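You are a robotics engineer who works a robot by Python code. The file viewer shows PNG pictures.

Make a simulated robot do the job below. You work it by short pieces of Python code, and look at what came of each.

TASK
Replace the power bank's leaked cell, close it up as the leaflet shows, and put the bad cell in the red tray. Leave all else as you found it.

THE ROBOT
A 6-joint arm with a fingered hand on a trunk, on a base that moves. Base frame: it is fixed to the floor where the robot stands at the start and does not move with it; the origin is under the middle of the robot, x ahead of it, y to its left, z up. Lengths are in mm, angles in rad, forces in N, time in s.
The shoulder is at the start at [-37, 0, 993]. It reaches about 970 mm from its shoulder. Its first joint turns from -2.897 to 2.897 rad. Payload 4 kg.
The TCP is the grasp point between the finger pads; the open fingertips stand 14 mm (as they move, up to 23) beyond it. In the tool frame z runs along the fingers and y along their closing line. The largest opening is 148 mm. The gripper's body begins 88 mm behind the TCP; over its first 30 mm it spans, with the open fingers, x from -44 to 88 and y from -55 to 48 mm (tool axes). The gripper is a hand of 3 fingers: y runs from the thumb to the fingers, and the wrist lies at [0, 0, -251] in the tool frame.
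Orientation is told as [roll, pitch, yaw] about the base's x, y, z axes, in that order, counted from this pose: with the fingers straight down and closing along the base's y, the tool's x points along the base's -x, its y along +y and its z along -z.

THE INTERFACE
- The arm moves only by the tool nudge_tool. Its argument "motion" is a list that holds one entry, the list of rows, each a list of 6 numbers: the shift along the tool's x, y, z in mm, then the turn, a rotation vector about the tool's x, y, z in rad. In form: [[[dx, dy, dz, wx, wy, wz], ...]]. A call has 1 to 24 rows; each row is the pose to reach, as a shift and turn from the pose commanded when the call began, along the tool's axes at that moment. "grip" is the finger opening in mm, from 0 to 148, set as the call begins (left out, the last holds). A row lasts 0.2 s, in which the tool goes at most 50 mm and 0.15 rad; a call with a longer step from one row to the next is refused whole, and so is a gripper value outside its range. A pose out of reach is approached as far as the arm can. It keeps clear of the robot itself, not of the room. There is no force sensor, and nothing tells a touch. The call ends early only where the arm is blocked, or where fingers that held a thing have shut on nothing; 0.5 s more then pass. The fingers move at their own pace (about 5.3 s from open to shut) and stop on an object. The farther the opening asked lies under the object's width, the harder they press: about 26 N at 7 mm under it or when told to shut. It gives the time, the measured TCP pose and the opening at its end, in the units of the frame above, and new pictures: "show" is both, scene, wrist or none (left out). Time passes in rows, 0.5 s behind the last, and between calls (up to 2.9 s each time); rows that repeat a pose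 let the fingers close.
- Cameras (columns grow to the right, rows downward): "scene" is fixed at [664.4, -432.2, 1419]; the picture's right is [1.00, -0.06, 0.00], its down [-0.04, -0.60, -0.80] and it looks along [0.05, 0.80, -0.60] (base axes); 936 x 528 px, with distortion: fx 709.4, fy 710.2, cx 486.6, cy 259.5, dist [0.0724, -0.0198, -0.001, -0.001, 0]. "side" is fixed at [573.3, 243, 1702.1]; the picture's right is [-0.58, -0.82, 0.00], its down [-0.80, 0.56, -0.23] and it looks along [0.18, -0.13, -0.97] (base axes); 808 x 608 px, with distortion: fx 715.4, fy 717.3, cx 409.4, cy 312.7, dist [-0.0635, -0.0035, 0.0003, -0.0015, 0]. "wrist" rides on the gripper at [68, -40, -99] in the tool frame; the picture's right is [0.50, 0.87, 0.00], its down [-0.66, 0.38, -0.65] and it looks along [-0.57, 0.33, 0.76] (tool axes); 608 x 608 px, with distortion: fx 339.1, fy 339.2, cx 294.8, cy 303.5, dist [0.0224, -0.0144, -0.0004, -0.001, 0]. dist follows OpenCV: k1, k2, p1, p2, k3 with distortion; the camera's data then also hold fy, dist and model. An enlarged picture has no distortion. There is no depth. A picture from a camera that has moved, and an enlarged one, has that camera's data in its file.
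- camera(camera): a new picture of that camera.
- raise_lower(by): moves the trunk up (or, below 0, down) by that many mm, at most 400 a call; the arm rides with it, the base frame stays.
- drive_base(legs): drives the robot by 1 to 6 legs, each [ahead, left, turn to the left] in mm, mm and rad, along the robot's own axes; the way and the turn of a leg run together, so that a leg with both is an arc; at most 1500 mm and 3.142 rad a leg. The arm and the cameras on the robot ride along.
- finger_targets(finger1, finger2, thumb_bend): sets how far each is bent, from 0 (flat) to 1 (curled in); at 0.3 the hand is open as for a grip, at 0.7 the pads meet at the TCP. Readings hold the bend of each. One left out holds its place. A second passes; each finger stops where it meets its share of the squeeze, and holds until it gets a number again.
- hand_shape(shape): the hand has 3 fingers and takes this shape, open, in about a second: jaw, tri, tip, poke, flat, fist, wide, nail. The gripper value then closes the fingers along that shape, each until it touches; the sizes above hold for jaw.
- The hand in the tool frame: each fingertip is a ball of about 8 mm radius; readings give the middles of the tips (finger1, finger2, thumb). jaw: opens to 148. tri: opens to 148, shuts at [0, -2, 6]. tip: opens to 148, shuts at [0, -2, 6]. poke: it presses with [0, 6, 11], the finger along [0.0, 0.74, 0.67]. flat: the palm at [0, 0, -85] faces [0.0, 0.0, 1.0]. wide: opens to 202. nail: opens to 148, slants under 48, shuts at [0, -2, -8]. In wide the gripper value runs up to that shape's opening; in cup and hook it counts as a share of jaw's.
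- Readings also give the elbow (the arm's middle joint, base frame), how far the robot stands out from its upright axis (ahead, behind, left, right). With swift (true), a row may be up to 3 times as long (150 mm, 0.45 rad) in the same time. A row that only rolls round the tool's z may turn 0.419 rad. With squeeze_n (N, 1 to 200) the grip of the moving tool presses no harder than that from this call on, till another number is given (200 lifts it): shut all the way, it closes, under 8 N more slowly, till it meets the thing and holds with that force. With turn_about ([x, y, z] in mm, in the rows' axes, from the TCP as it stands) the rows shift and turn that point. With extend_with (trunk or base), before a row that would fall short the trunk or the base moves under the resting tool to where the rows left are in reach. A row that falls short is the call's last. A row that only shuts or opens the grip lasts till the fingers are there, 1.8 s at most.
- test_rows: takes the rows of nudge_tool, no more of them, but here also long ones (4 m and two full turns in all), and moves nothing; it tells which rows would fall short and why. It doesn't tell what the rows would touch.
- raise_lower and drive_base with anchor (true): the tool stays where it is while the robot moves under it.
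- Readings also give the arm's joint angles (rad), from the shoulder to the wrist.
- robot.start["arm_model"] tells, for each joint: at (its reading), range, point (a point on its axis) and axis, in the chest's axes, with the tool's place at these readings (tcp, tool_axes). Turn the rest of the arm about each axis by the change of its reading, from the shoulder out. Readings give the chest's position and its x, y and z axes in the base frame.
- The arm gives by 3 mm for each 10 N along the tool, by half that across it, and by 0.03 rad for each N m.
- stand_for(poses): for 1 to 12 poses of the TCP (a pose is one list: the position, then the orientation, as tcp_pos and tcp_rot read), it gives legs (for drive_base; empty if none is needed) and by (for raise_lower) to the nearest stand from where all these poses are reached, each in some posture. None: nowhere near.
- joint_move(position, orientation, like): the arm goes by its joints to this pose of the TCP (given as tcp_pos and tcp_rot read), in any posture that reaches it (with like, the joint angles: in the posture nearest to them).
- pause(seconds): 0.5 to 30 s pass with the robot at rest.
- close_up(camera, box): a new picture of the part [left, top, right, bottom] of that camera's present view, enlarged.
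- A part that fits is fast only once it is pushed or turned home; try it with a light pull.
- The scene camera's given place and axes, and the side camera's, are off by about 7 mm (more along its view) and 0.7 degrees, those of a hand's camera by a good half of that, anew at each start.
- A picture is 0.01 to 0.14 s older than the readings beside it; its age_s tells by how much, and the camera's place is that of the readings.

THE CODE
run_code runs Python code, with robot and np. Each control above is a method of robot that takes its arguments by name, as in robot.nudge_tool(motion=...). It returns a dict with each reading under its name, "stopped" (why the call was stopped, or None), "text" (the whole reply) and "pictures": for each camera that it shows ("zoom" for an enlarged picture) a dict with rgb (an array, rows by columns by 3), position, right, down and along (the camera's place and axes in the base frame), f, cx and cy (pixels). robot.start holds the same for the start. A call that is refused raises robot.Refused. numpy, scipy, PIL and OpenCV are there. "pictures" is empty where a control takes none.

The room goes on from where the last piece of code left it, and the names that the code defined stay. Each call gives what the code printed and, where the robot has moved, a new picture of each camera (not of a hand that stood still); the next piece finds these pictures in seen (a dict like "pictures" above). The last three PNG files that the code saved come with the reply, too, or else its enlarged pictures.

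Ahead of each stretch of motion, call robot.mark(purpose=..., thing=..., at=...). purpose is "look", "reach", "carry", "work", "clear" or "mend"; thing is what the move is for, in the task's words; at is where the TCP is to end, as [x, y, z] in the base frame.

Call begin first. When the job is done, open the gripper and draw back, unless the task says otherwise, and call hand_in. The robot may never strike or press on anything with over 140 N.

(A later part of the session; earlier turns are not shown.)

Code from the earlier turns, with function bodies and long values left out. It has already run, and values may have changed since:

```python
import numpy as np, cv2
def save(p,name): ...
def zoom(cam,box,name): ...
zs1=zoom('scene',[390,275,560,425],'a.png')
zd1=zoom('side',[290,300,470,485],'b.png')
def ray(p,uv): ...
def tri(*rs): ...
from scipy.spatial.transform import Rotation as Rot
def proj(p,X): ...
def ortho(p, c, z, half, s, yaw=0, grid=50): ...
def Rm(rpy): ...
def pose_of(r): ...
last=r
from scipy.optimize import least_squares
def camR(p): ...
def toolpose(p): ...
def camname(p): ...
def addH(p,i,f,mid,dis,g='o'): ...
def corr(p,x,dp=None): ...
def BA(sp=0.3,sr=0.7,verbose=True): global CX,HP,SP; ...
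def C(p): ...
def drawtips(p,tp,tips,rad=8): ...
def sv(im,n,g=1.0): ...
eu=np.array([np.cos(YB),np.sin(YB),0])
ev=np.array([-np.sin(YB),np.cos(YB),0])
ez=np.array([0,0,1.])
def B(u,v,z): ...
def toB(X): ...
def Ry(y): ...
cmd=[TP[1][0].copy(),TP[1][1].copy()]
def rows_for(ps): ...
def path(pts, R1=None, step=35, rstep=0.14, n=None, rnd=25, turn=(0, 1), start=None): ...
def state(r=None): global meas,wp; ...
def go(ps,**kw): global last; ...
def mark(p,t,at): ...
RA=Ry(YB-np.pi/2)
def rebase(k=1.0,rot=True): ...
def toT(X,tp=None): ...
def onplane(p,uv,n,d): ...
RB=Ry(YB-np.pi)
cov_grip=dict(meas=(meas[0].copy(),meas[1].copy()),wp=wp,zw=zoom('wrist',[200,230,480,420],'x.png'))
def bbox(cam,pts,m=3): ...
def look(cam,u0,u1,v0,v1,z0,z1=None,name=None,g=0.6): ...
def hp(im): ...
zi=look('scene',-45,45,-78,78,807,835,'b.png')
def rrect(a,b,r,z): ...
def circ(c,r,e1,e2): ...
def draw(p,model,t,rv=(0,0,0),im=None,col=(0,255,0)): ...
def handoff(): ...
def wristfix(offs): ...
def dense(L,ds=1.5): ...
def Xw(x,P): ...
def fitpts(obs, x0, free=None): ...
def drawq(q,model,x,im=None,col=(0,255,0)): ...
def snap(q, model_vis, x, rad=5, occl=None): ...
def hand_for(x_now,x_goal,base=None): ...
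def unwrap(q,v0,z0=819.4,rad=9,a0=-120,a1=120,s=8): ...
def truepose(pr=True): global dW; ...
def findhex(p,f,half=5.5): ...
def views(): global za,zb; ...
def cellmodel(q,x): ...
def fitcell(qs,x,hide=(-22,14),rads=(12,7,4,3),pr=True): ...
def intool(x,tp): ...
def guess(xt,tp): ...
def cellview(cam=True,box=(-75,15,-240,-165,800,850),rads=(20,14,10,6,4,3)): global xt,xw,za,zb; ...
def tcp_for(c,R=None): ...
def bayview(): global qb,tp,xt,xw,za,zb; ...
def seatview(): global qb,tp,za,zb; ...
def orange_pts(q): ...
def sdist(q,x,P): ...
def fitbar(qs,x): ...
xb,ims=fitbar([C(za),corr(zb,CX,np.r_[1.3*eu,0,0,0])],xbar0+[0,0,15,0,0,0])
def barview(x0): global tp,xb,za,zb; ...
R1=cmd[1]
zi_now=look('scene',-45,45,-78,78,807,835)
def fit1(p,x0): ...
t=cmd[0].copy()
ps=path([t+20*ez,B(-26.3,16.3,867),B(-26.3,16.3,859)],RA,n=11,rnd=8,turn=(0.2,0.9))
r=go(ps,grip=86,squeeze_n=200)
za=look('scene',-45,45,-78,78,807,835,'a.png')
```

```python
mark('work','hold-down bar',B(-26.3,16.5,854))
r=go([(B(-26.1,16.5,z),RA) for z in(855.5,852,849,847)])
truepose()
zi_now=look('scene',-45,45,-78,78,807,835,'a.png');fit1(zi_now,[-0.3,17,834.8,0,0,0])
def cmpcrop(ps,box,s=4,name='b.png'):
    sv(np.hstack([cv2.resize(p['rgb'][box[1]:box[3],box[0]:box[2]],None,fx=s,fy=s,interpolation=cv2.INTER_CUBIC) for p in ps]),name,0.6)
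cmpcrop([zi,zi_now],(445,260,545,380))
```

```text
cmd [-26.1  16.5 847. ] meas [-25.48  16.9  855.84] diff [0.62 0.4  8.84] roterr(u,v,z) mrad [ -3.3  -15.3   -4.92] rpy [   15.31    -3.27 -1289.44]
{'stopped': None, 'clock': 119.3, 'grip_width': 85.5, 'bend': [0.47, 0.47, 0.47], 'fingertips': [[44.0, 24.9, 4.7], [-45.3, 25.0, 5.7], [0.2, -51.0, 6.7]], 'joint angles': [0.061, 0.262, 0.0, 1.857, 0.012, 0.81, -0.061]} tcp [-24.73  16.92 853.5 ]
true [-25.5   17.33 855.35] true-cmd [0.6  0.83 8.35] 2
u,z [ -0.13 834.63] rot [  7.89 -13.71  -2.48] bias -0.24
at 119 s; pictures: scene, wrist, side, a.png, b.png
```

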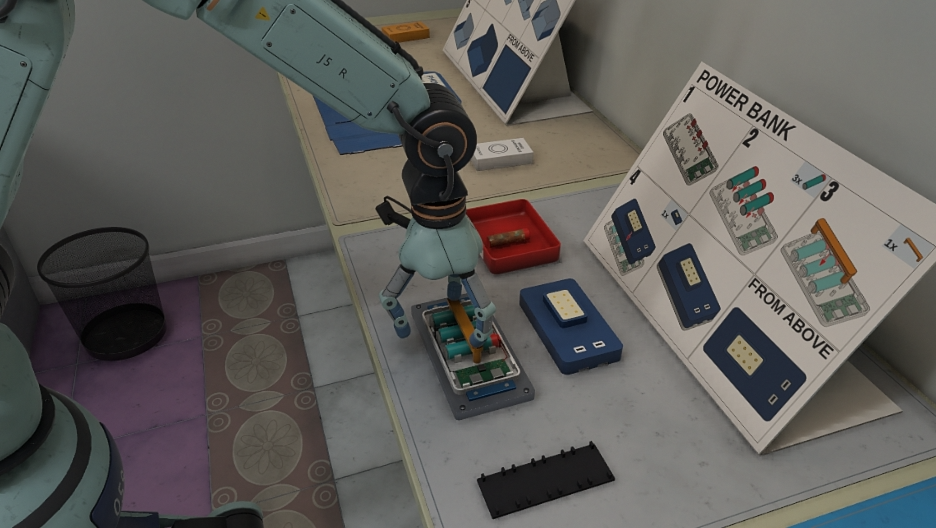

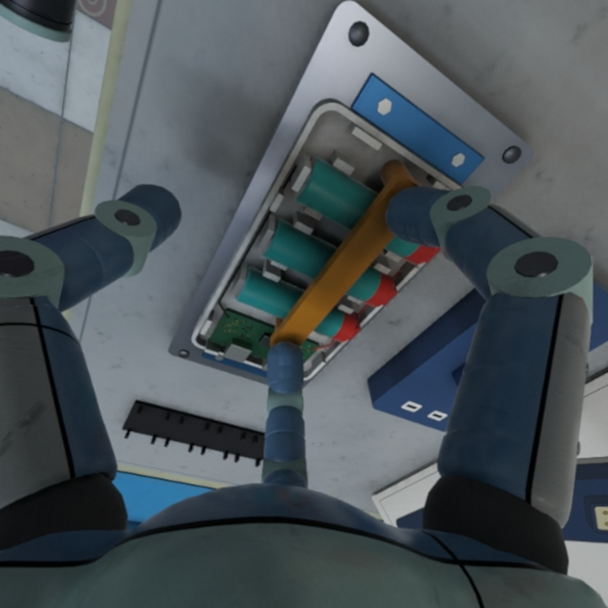

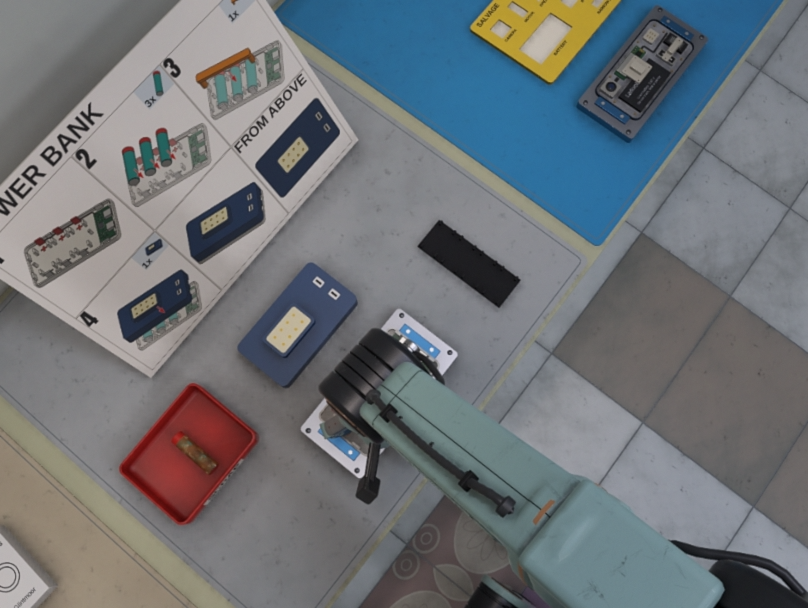

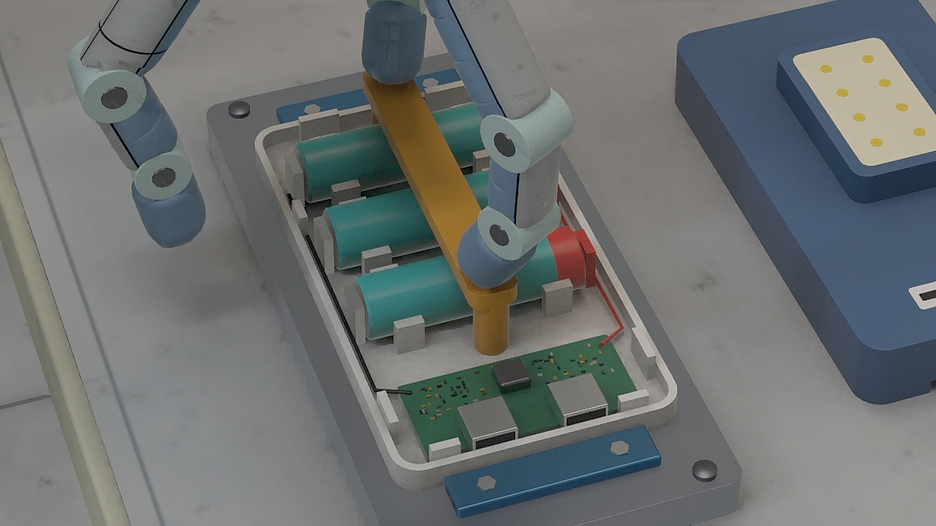

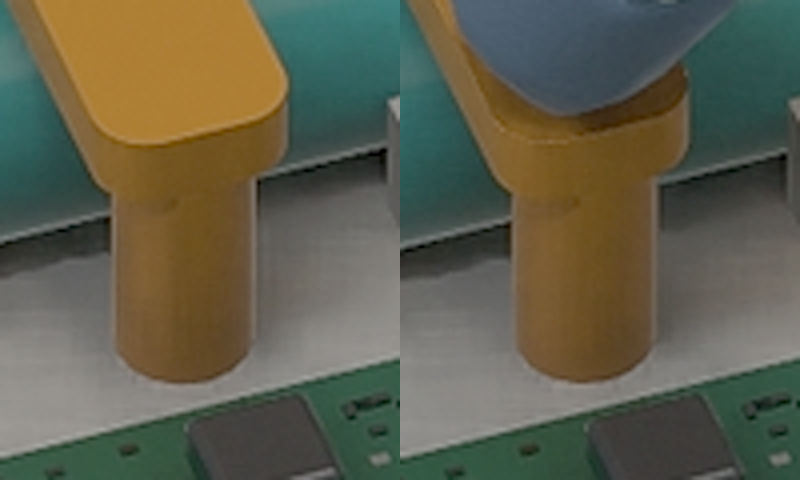

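```python
mark('clear','hold-down bar',B(-20,17,880))
r=go(path([B(-26,16.5,866),B(-18,17,882)],RA,n=4))
zi_now=look('scene',-45,45,-78,78,807,835,'a.png');fit1(zi_now,[-0.3,17,834.8,0,0,0])
cmpcrop([zi,zi_now],(445,260,545,380));cmpcrop([zi,zi_now],(340,45,440,165),name='c.png')
```

```text
cmd [-18.  17. 882.] meas [-17.59  17.36 882.62] diff [0.41 0.36 0.62] roterr(u,v,z) mrad [-4.54  2.22 -1.8 ] rpy [   -2.22    -4.54 -1286.29]
{'stopped': None, 'clock': 120.6, 'grip_width': 85.4, 'bend': [0.47, 0.47, 0.47], 'fingertips': [[44.4, 25.8, 6.6], [-43.9, 24.5, 5.9], [0.2, -51.0, 6.7]], 'joint angles': [0.061, 0.241, 0.0, 1.792, 0.009, 0.909, -0.059]} tcp [-19.81  16.62 882.4 ]
u,z [  0.01 834.5 ] rot [-4.85 11.95 -0.52] bias -0.14
at 121 s; pictures: scene, wrist, side, a.png, b.png, c.png
```

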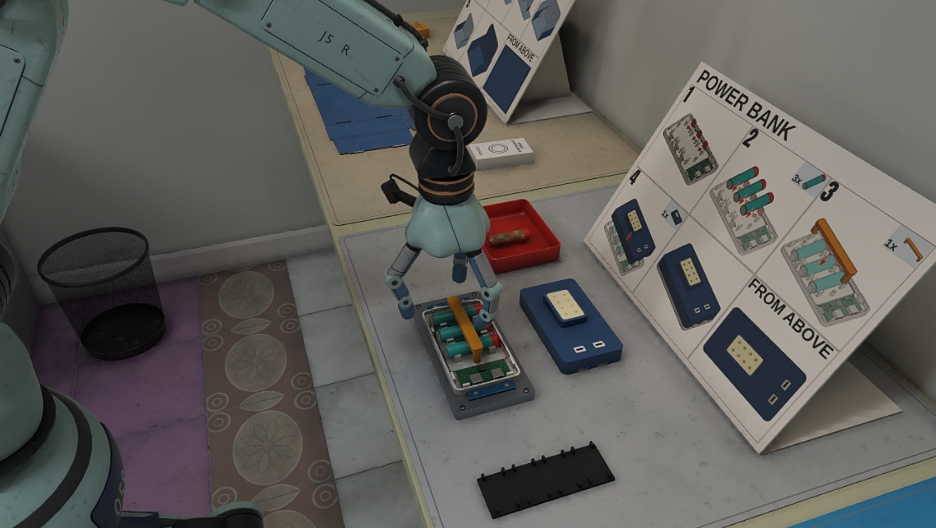

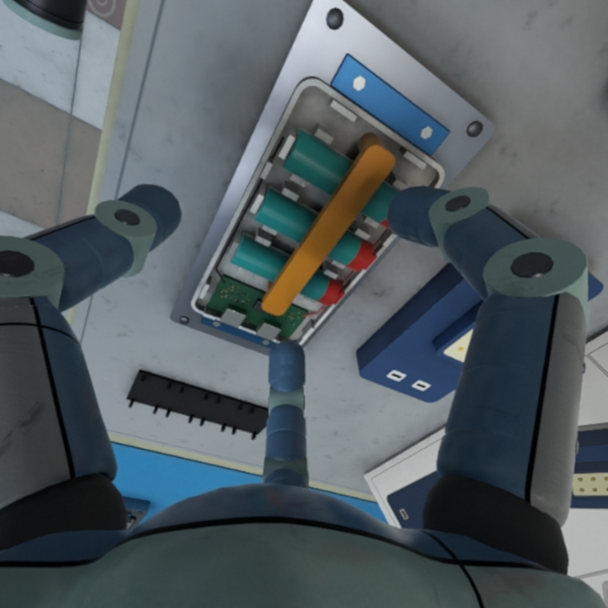

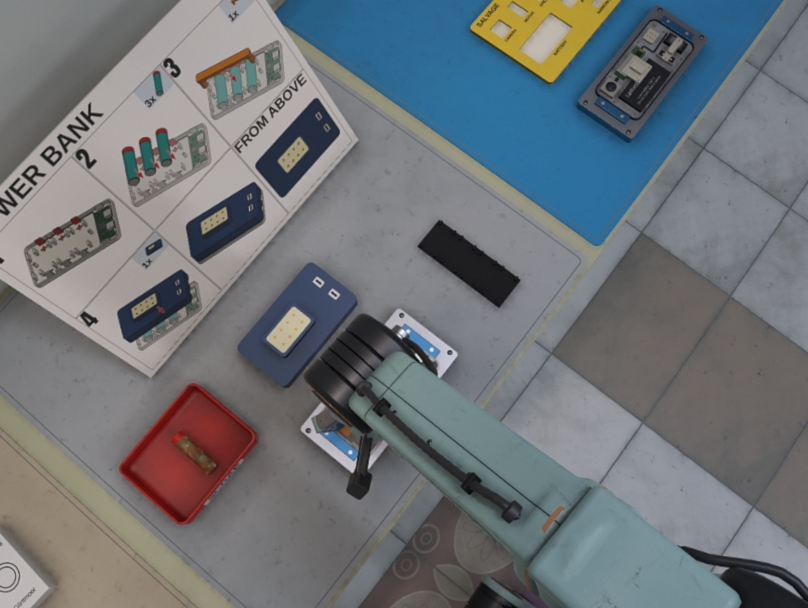

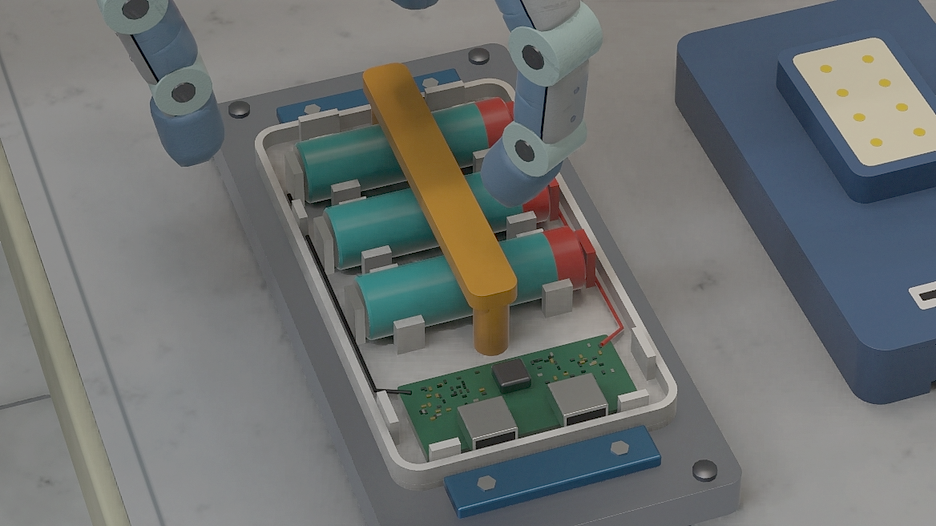

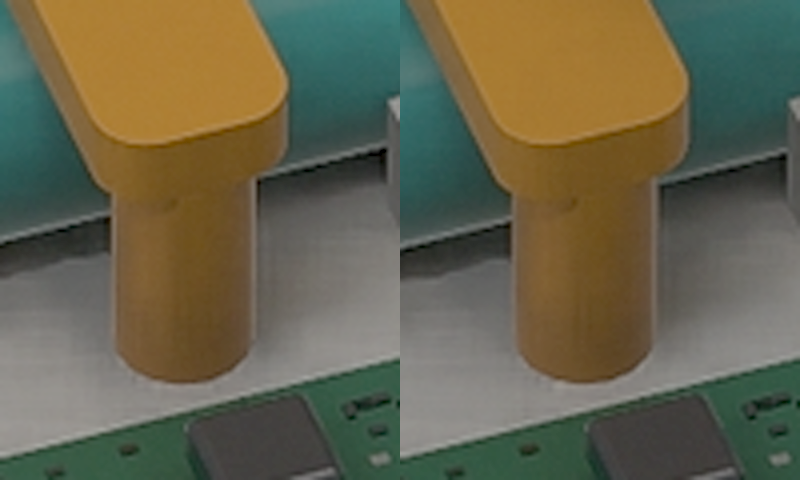

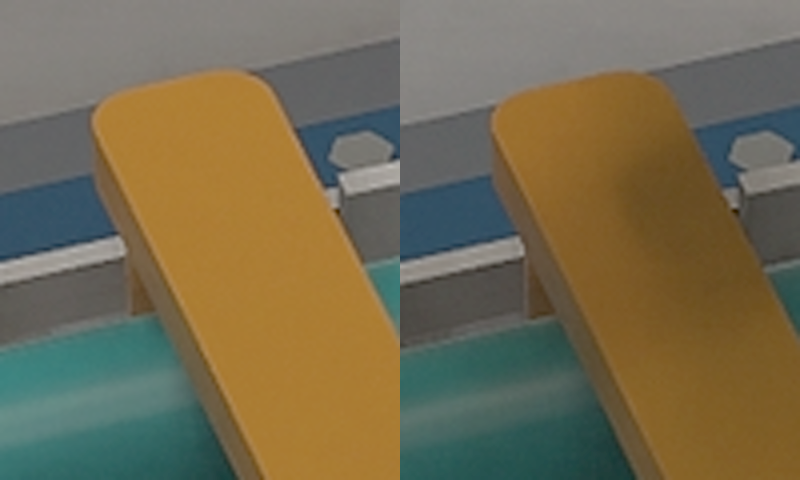

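```python
import inspect
print(toB(cmd[0]), cmd[1])
ps_={c:robot.camera(camera=c)['pictures'][c] for c in ('scene','side','wrist')}
for c in ps_: sv(ps_[c]['rgb'],c+'_now.png',1.0)
```

```text
[-18.  17. 882.] [[-0.28  0.96  0.  ]
 [ 0.96  0.28  0.  ]
 [ 0.    0.   -1.  ]]
at 121 s; pictures: scene_now.png, side_now.png, wrist_now.png
```

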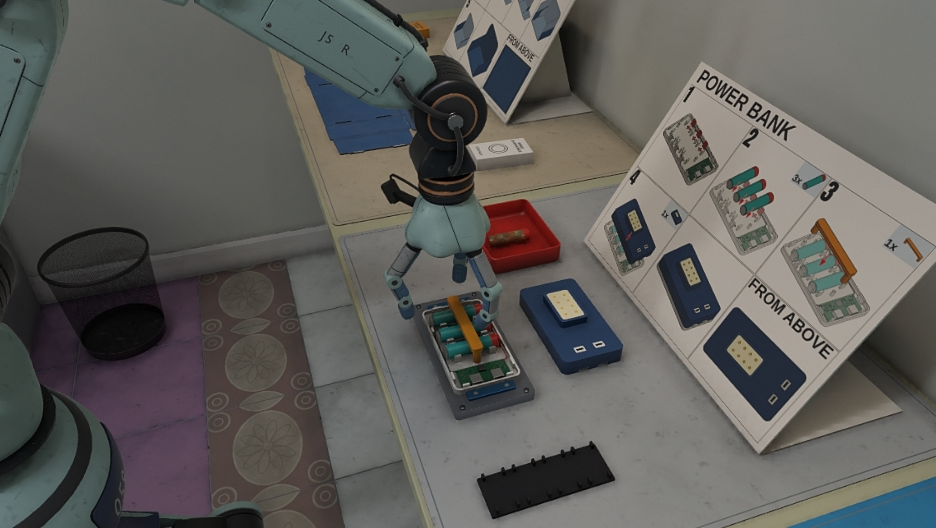

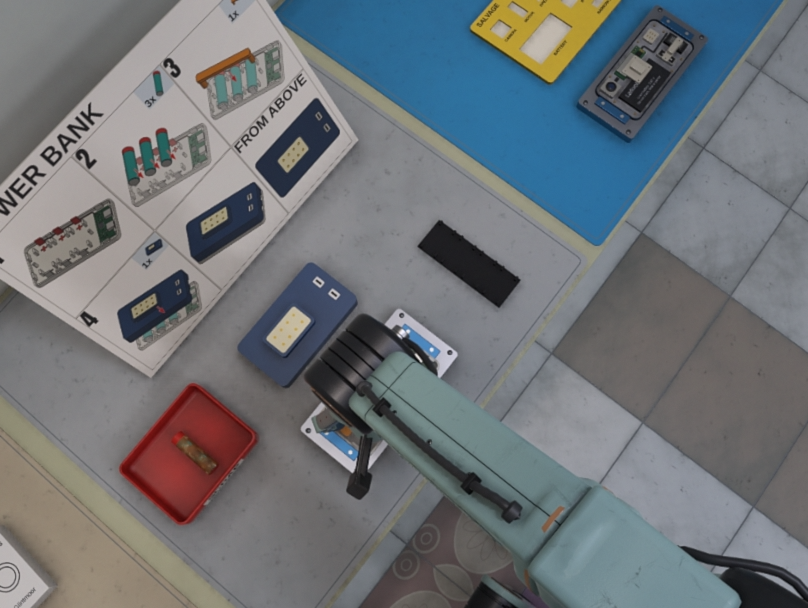

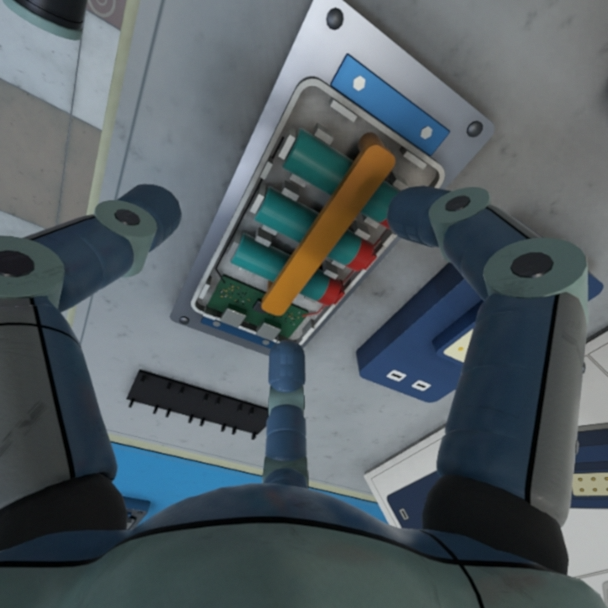

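```python
zl=zoom('scene',[570,50,936,460],'leaf.png')
pa=look('scene',85,185,-85,85,796,830,'a.png')
pb=look('side',85,185,-85,85,796,830,'b.png')
print(SP)
print(RB, RA)
print(last['joint angles'])
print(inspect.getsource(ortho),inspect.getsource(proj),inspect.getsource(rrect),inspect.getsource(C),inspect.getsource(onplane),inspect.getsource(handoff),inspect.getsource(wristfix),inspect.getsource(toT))
```

```text
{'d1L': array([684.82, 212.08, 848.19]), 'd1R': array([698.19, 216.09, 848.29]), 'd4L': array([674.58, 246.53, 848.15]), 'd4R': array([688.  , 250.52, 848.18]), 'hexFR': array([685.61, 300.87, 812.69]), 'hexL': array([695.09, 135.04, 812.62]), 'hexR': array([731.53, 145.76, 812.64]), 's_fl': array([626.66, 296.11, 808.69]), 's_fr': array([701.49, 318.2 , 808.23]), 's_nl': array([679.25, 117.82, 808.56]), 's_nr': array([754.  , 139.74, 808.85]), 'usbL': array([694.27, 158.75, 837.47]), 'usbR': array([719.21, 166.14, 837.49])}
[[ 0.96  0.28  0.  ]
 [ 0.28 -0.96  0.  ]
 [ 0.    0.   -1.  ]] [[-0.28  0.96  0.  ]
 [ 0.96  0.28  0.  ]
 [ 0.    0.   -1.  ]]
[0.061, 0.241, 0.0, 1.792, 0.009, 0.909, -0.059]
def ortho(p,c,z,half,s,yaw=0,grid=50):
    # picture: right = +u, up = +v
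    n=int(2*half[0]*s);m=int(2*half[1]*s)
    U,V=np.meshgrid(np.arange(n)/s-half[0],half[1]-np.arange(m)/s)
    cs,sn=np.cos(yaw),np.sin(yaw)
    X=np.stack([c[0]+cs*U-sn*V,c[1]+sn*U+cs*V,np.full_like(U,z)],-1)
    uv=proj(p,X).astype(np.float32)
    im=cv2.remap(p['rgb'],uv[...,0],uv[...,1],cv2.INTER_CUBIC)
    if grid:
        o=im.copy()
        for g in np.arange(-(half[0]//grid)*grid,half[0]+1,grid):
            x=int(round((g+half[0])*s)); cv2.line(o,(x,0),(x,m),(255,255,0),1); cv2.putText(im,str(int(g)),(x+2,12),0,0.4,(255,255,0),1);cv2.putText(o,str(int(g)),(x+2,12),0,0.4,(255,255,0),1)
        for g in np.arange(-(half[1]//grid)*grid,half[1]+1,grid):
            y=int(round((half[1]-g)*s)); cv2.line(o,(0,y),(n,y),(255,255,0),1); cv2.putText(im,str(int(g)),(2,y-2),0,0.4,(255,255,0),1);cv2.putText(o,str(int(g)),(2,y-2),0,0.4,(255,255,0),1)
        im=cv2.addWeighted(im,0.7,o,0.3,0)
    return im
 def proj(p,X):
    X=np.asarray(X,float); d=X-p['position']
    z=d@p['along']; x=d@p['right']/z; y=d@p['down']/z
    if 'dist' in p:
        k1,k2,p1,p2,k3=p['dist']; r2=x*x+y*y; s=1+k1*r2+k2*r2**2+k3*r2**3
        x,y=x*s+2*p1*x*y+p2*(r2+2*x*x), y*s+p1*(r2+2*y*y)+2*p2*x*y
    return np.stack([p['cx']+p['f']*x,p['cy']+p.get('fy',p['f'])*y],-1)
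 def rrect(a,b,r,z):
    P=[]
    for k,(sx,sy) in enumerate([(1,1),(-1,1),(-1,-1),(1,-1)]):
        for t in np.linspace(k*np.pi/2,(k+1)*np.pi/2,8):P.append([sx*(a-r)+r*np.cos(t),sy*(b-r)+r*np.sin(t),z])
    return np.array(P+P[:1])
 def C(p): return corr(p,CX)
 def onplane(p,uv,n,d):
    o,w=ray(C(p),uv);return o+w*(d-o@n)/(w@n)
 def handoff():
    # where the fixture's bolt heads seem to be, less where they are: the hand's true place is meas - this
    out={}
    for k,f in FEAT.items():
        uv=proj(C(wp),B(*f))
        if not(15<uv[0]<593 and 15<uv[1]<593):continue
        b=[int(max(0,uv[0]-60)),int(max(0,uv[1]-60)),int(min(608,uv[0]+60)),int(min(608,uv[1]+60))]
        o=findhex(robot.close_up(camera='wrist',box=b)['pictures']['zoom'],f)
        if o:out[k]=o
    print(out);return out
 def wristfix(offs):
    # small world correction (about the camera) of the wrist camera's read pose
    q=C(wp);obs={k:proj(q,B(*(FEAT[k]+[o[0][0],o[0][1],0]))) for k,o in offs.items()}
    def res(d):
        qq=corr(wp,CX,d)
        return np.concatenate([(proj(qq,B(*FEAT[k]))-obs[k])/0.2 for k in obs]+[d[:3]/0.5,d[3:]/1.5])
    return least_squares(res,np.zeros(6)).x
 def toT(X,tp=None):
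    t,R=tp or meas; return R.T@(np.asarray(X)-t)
at 121 s; pictures: leaf.png, a.png, b.png
```

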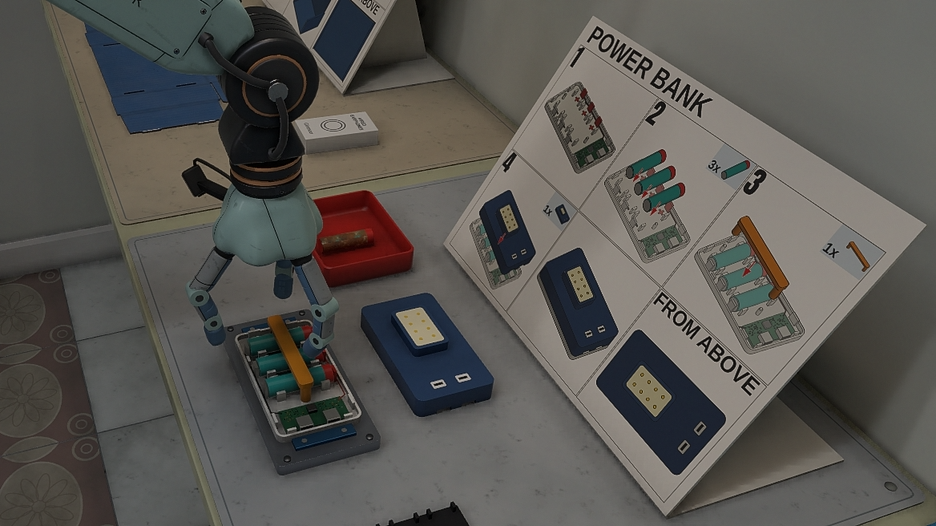

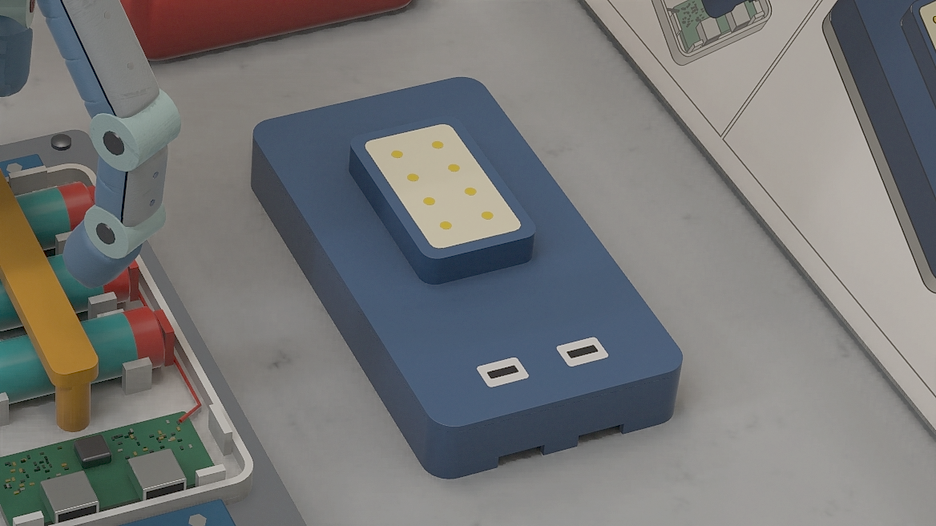

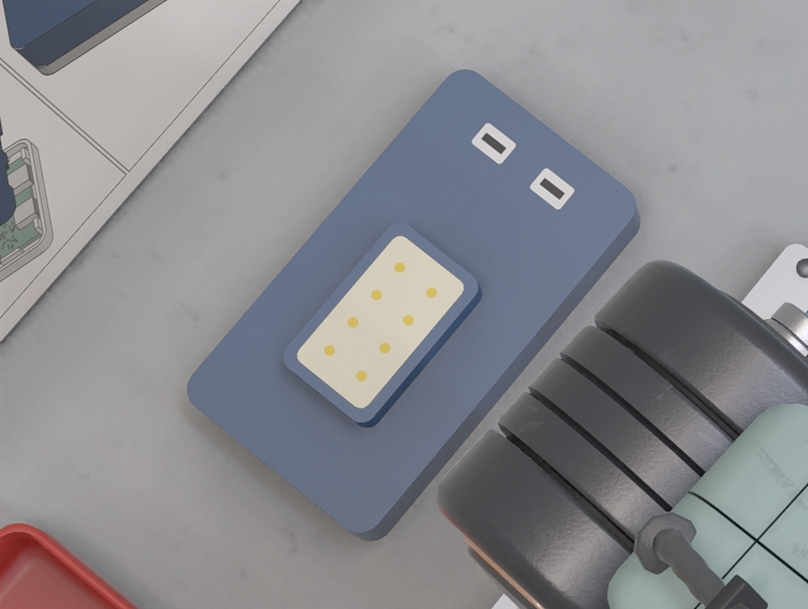

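```python
CF={}
for i,v in enumerate([-4.1,7.9,19.9,31.9]):
    CF['d%dL'%(i+1)]=np.array([-7.,v,32.9]);CF['d%dR'%(i+1)]=np.array([7.,v,32.9])
CF['usbL']=np.array([-13.,-57.95,22.2]);CF['usbR']=np.array([13.,-57.95,22.2])
def covfeat(q,x,keys=None,dbg=None):
    out={};tiles=[]
    for k,f in CF.items():
        if keys and k not in keys: continue
        hu,hv=(5,5) if k[0]=='d' else (9.5,8)
        s=10;U,V=np.meshgrid(np.arange(-hu*s,hu*s+1)/s,np.arange(-hv*s,hv*s+1)/s)
        P=np.stack([f[0]+U,f[1]+V,np.full_like(U,f[2])],-1)
        uv=proj(q,Xw(np.array(x,float),P.reshape(-1,3))).reshape(U.shape+(2,)).astype(np.float32)
        h,w=q['rgb'].shape[:2]
        if uv.min()<0 or uv[...,0].max()>w-1 or uv[...,1].max()>h-1: continue
        im=cv2.remap(q['rgb'],uv[...,0],uv[...,1],cv2.INTER_LINEAR).astype(np.float32)
        tiles.append(cv2.resize(im,(120,120)))
        if k[0]=='d':
            g=cv2.GaussianBlur((im[...,0]-im[...,2])/(im[...,0]+im[...,2]+1),(0,0),1.5);lo=np.median(g);hi=np.percentile(g,98)
            if hi-lo<0.1 or lo<0: continue
            m=(g>(lo+hi)/2).astype(np.uint8);A=(6,20)
        else:
            g=cv2.GaussianBlur(im[...,0],(0,0),1.5);lo=np.percentile(g,10);hi=np.percentile(g,90)
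            if hi-lo<30: continue
            m=(g>(lo+hi)/2).astype(np.uint8)
            from scipy.ndimage import binary_fill_holes
            m=binary_fill_holes(m).astype(np.uint8);A=(100,190)
        n,lab,st,ce=cv2.connectedComponentsWithStats(m)
        if n<2: continue
        j=1+np.argmax(st[1:,4]);a=st[j,4]/s/s
        if not A[0]<a<A[1] or st[j,0]==0 or st[j,1]==0 or st[j,0]+st[j,2]>=m.shape[1] or st[j,1]+st[j,3]>=m.shape[0]: continue
        p=np.array([[f[0]+ce[j,0]/s-hu,f[1]+ce[j,1]/s-hv,f[2]]])
        out[k]=(proj(q,Xw(np.array(x,float),p))[0],a)
    if dbg and tiles: sv(np.hstack(tiles).astype(np.uint8),dbg,0.7)
    return out
def covfit(qs,x0,free=None,pr=True,keys=None):
    x=np.array(x0,float);free=list(range(6)) if free is None else free
    for it in range(3):
        ob=[(q,covfeat(q,x,keys)) for q in qs]
        def res(y):
            xx=x.copy();xx[free]=y
            return np.concatenate([(proj(q,Xw(xx,CF[k][None]))[0]-o[k][0])*np.linalg.norm(B(*xx[:3])-q['position'])/q['f'] for q,o in ob for k in o])
        s=least_squares(res,x[free],loss='soft_l1',f_scale=0.1,x_scale=np.array([1,1,1,.02,.02,.02])[free]);x[free]=s.x
    if pr: print('uvz',x[:3],'rot mrad',x[3:]*1000,'n',[len(o) for q,o in ob],'rms',np.sqrt((s.fun**2).mean()).round(3))
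    return x
xc0=covfit([C(zs1),C(zd1)],[-0.2,0,815.3,0,0,0])
xct=covfit([C(pa),C(pb)],[135.3,-1,796,0,0,0])
print(cov_grip.keys())
xcg=covfit([C(cov_grip['zw'])],[-0.2,0,815.3,0,0,0])
xcg=covfit([C(cov_grip['zw'])],[-0.2,0,815.3,0,0,0],free=[0,1,2,5])
sv(cov_grip['wp']['rgb'],'a.png',0.7);sv(cov_grip['zw']['rgb'],'b.png',0.7)
```

```text
uvz [ -0.11  -0.01 815.36] rot mrad [0.08 0.07 0.33] n [10, 10] rms 0.035
uvz [135.59  -1.72 795.22] rot mrad [0.53 0.73 0.85] n [10, 10] rms 0.036
dict_keys(['meas', 'wp', 'zw'])
uvz [ -0.4   -0.2  815.59] rot mrad [-2.42 -0.75  2.32] n [9] rms 0.043
uvz [ -0.3   -0.02 815.74] rot mrad [0.   0.   1.14] n [9] rms 0.054
at 121 s; pictures: a.png, b.png
```

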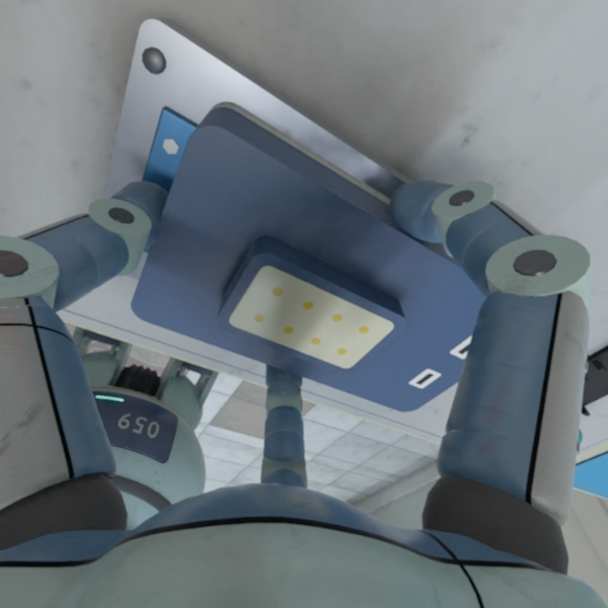

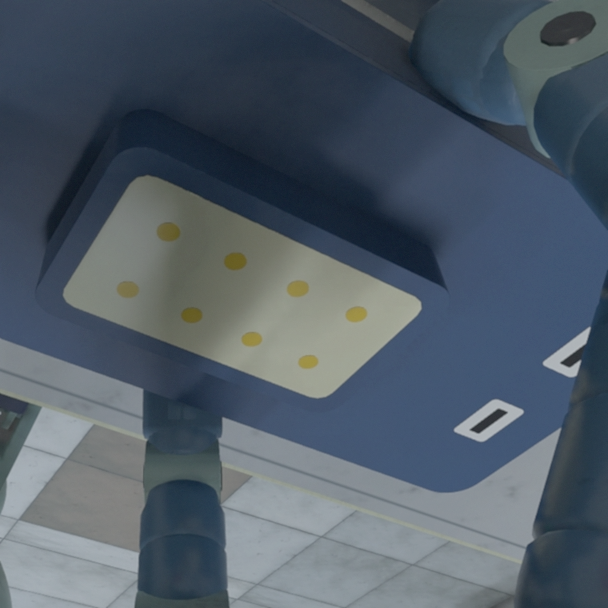

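```python
tg=B(135.7,23.3,818.2)
mark('reach',"power bank's cover",tg)
ps=path([B(135.7,23.3,880),tg],RB,step=30,rstep=0.145,turn=(0,0.76),rnd=22)
print(len(ps));print(robot.test_rows(motion=[rows_for(ps)])['text'][:300])
for t,R in ps: print(toB(t),np.round(Rot.from_matrix(R@RB.T).as_rotvec()[2],2))
```

```text
17
every row is in reach
fingertips at the last pose, as now bent (base frame): [[863.0, 266.0, 812.0], [778.0, 242.0, 812.0], [799.0, 328.0, 812.0]]
[-13.39  17.19 881.94] 1.52
[ -4.18  17.57 881.82] 1.43
[  9.63  18.13 881.64] 1.3
[ 23.45  18.7  881.46] 1.16
[ 37.27  19.27 881.28] 1.02
[ 51.09  19.83 881.1 ] 0.88
[ 64.9   20.4  880.92] 0.74
[ 78.72  20.96 880.74] 0.61
[ 92.54  21.53 880.56] 0.47
[106.35  22.1  880.38] 0.33
[120.13  22.66 879.61] 0.19
[131.7   23.14 872.72] 0.06
[135.62  23.3  859.69] -0.0
[135.7   23.3  845.86] -0.0
[135.7   23.3  832.03] -0.0
[135.7   23.3  822.81] -0.0
[135.7  23.3 818.2] -0.0
at 121 s; pictures: scene, wrist, side
```

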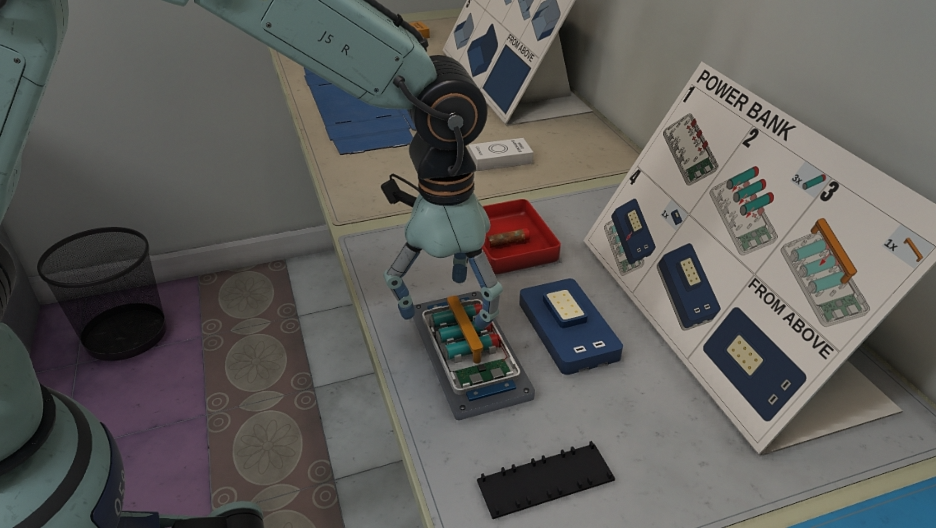

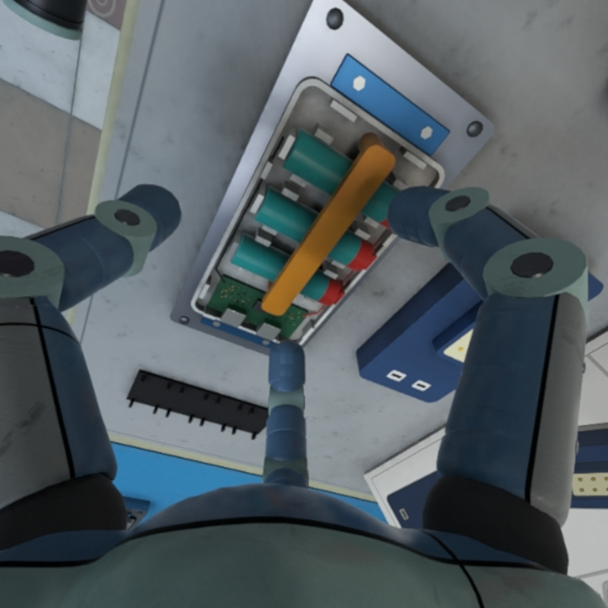

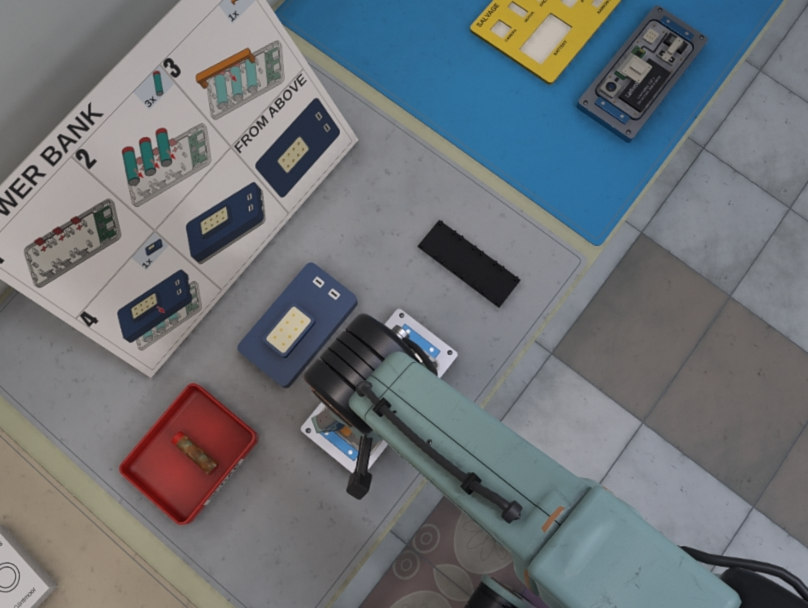

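```python
r=go(ps,grip=114)
pa=look('scene',65,205,-85,105,796,850,'a.png')
zw=zoom('wrist',[200,230,480,420],'b.png')
covfit([C(pa)],xct,free=[0,1,5]);covfit([C(zw)],xct,free=[0,1,2,5])
```

```text
cmd [135.7  23.3 818.2] meas [134.31  24.07 816.97] diff [-1.39  0.77 -1.23] roterr(u,v,z) mrad [-5.3   3.8   2.04] rpy [    5.3     -3.8  -2853.26]
{'stopped': None, 'clock': 124.4, 'grip_width': 113.4, 'bend': [0.39, 0.39, 0.39], 'fingertips': [[55.6, 32.2, 5.6], [-56.5, 32.6, 5.4], [-0.4, -65.6, 6.0]], 'joint angles': [0.035, 0.71, 0.0, 1.138, 0.002, 1.096, 1.536]} tcp [134.5   22.06 816.9 ]
uvz [135.58  -1.68 795.22] rot mrad [0.53 0.73 1.23] n [10] rms 0.021
uvz [134.44  -0.99 794.43] rot mrad [0.53 0.73 0.7 ] n [9] rms 0.037
at 124 s; pictures: scene, wrist, side, a.png, b.png
```

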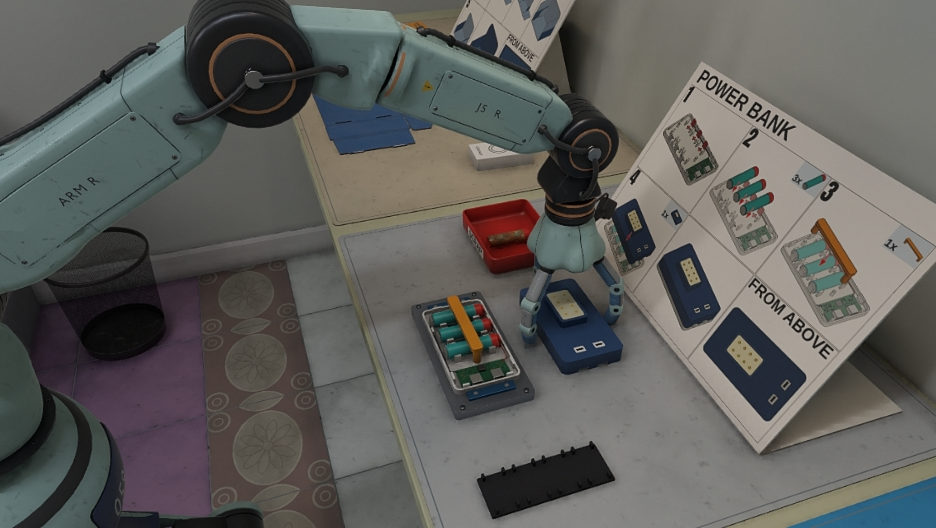

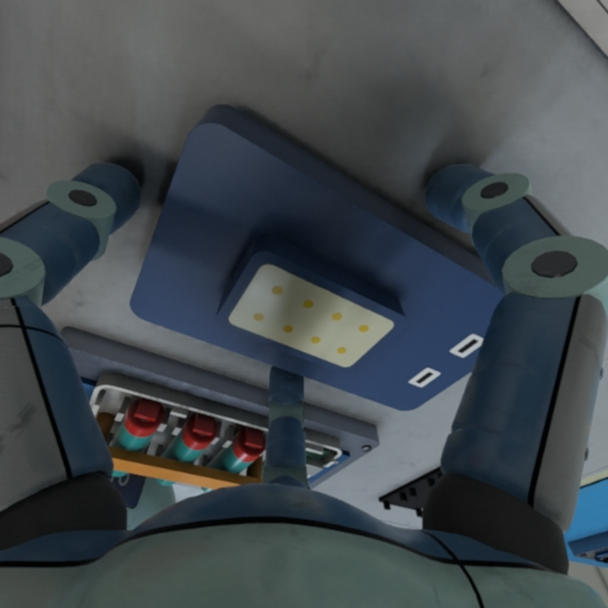

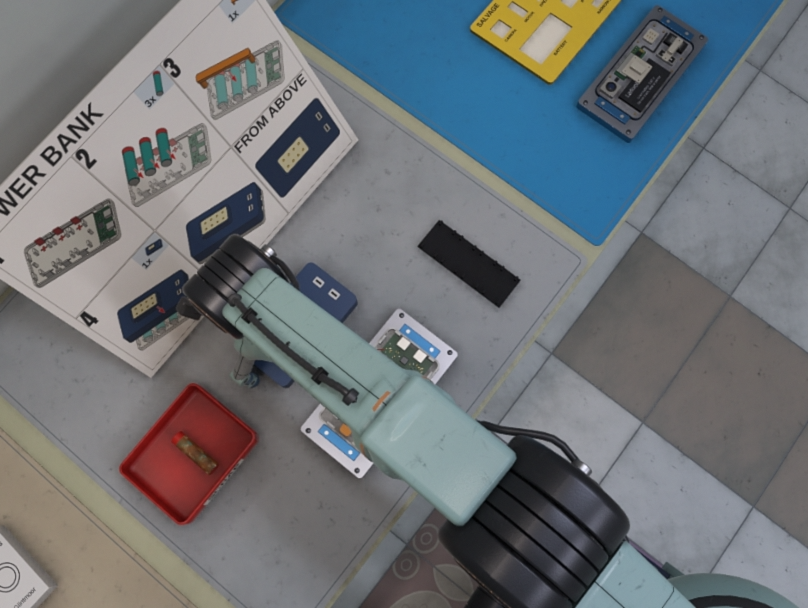

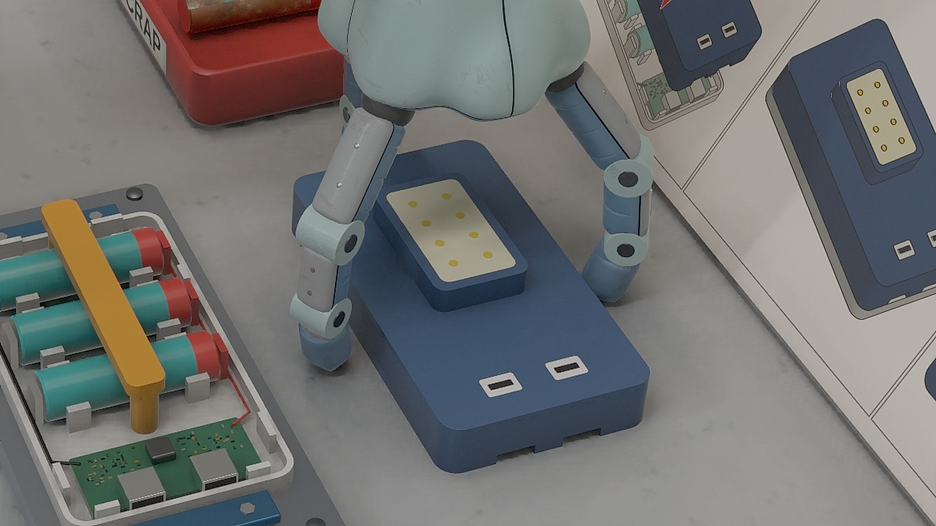

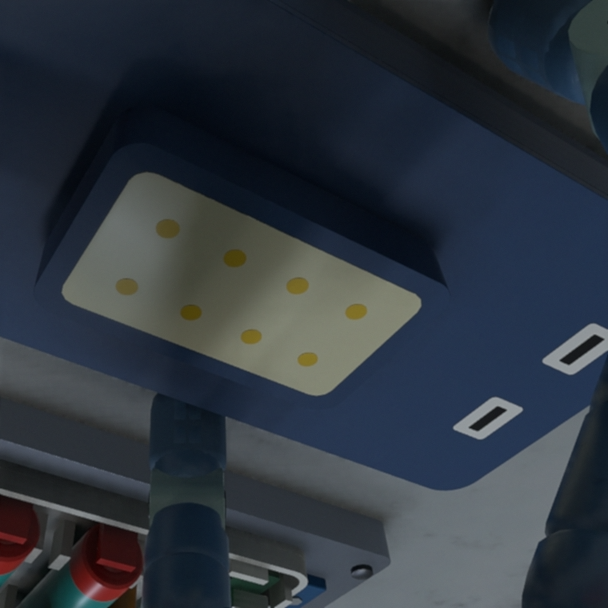

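```python
pin=look('scene',-50,50,-85,85,806,840,'c.png')
r=go([tuple(cmd)],grip=0)
pa=look('scene',65,205,-85,105,796,850,'a.png')
zw=zoom('wrist',[200,230,480,420],'b.png')
covfit([C(pa)],xct,free=[0,1,5]);covfit([C(zw)],xct,free=[0,1,2,5])
```

```text
cmd [135.7  23.3 818.2] meas [134.19  24.06 817.1 ] diff [-1.51  0.76 -1.1 ] roterr(u,v,z) mrad [-5.68  4.06  2.04] rpy [    5.67    -4.06 -2853.27]
{'stopped': None, 'clock': 126.3, 'grip_width': 87.6, 'bend': [0.46, 0.47, 0.46], 'fingertips': [[47.4, 26.0, 5.2], [-44.5, 24.6, 6.0], [0.0, -52.2, 5.7]], 'joint angles': [0.035, 0.71, 0.0, 1.138, 0.002, 1.098, 1.536]} tcp [134.44  22.19 817.1 ]
uvz [136.33  -3.11 795.22] rot mrad [0.53 0.73 0.45] n [10] rms 0.05
uvz [134.91  -2.81 794.45] rot mrad [0.53 0.73 1.42] n [9] rms 0.044
at 126 s; pictures: scene, wrist, side, c.png, a.png, b.png
```

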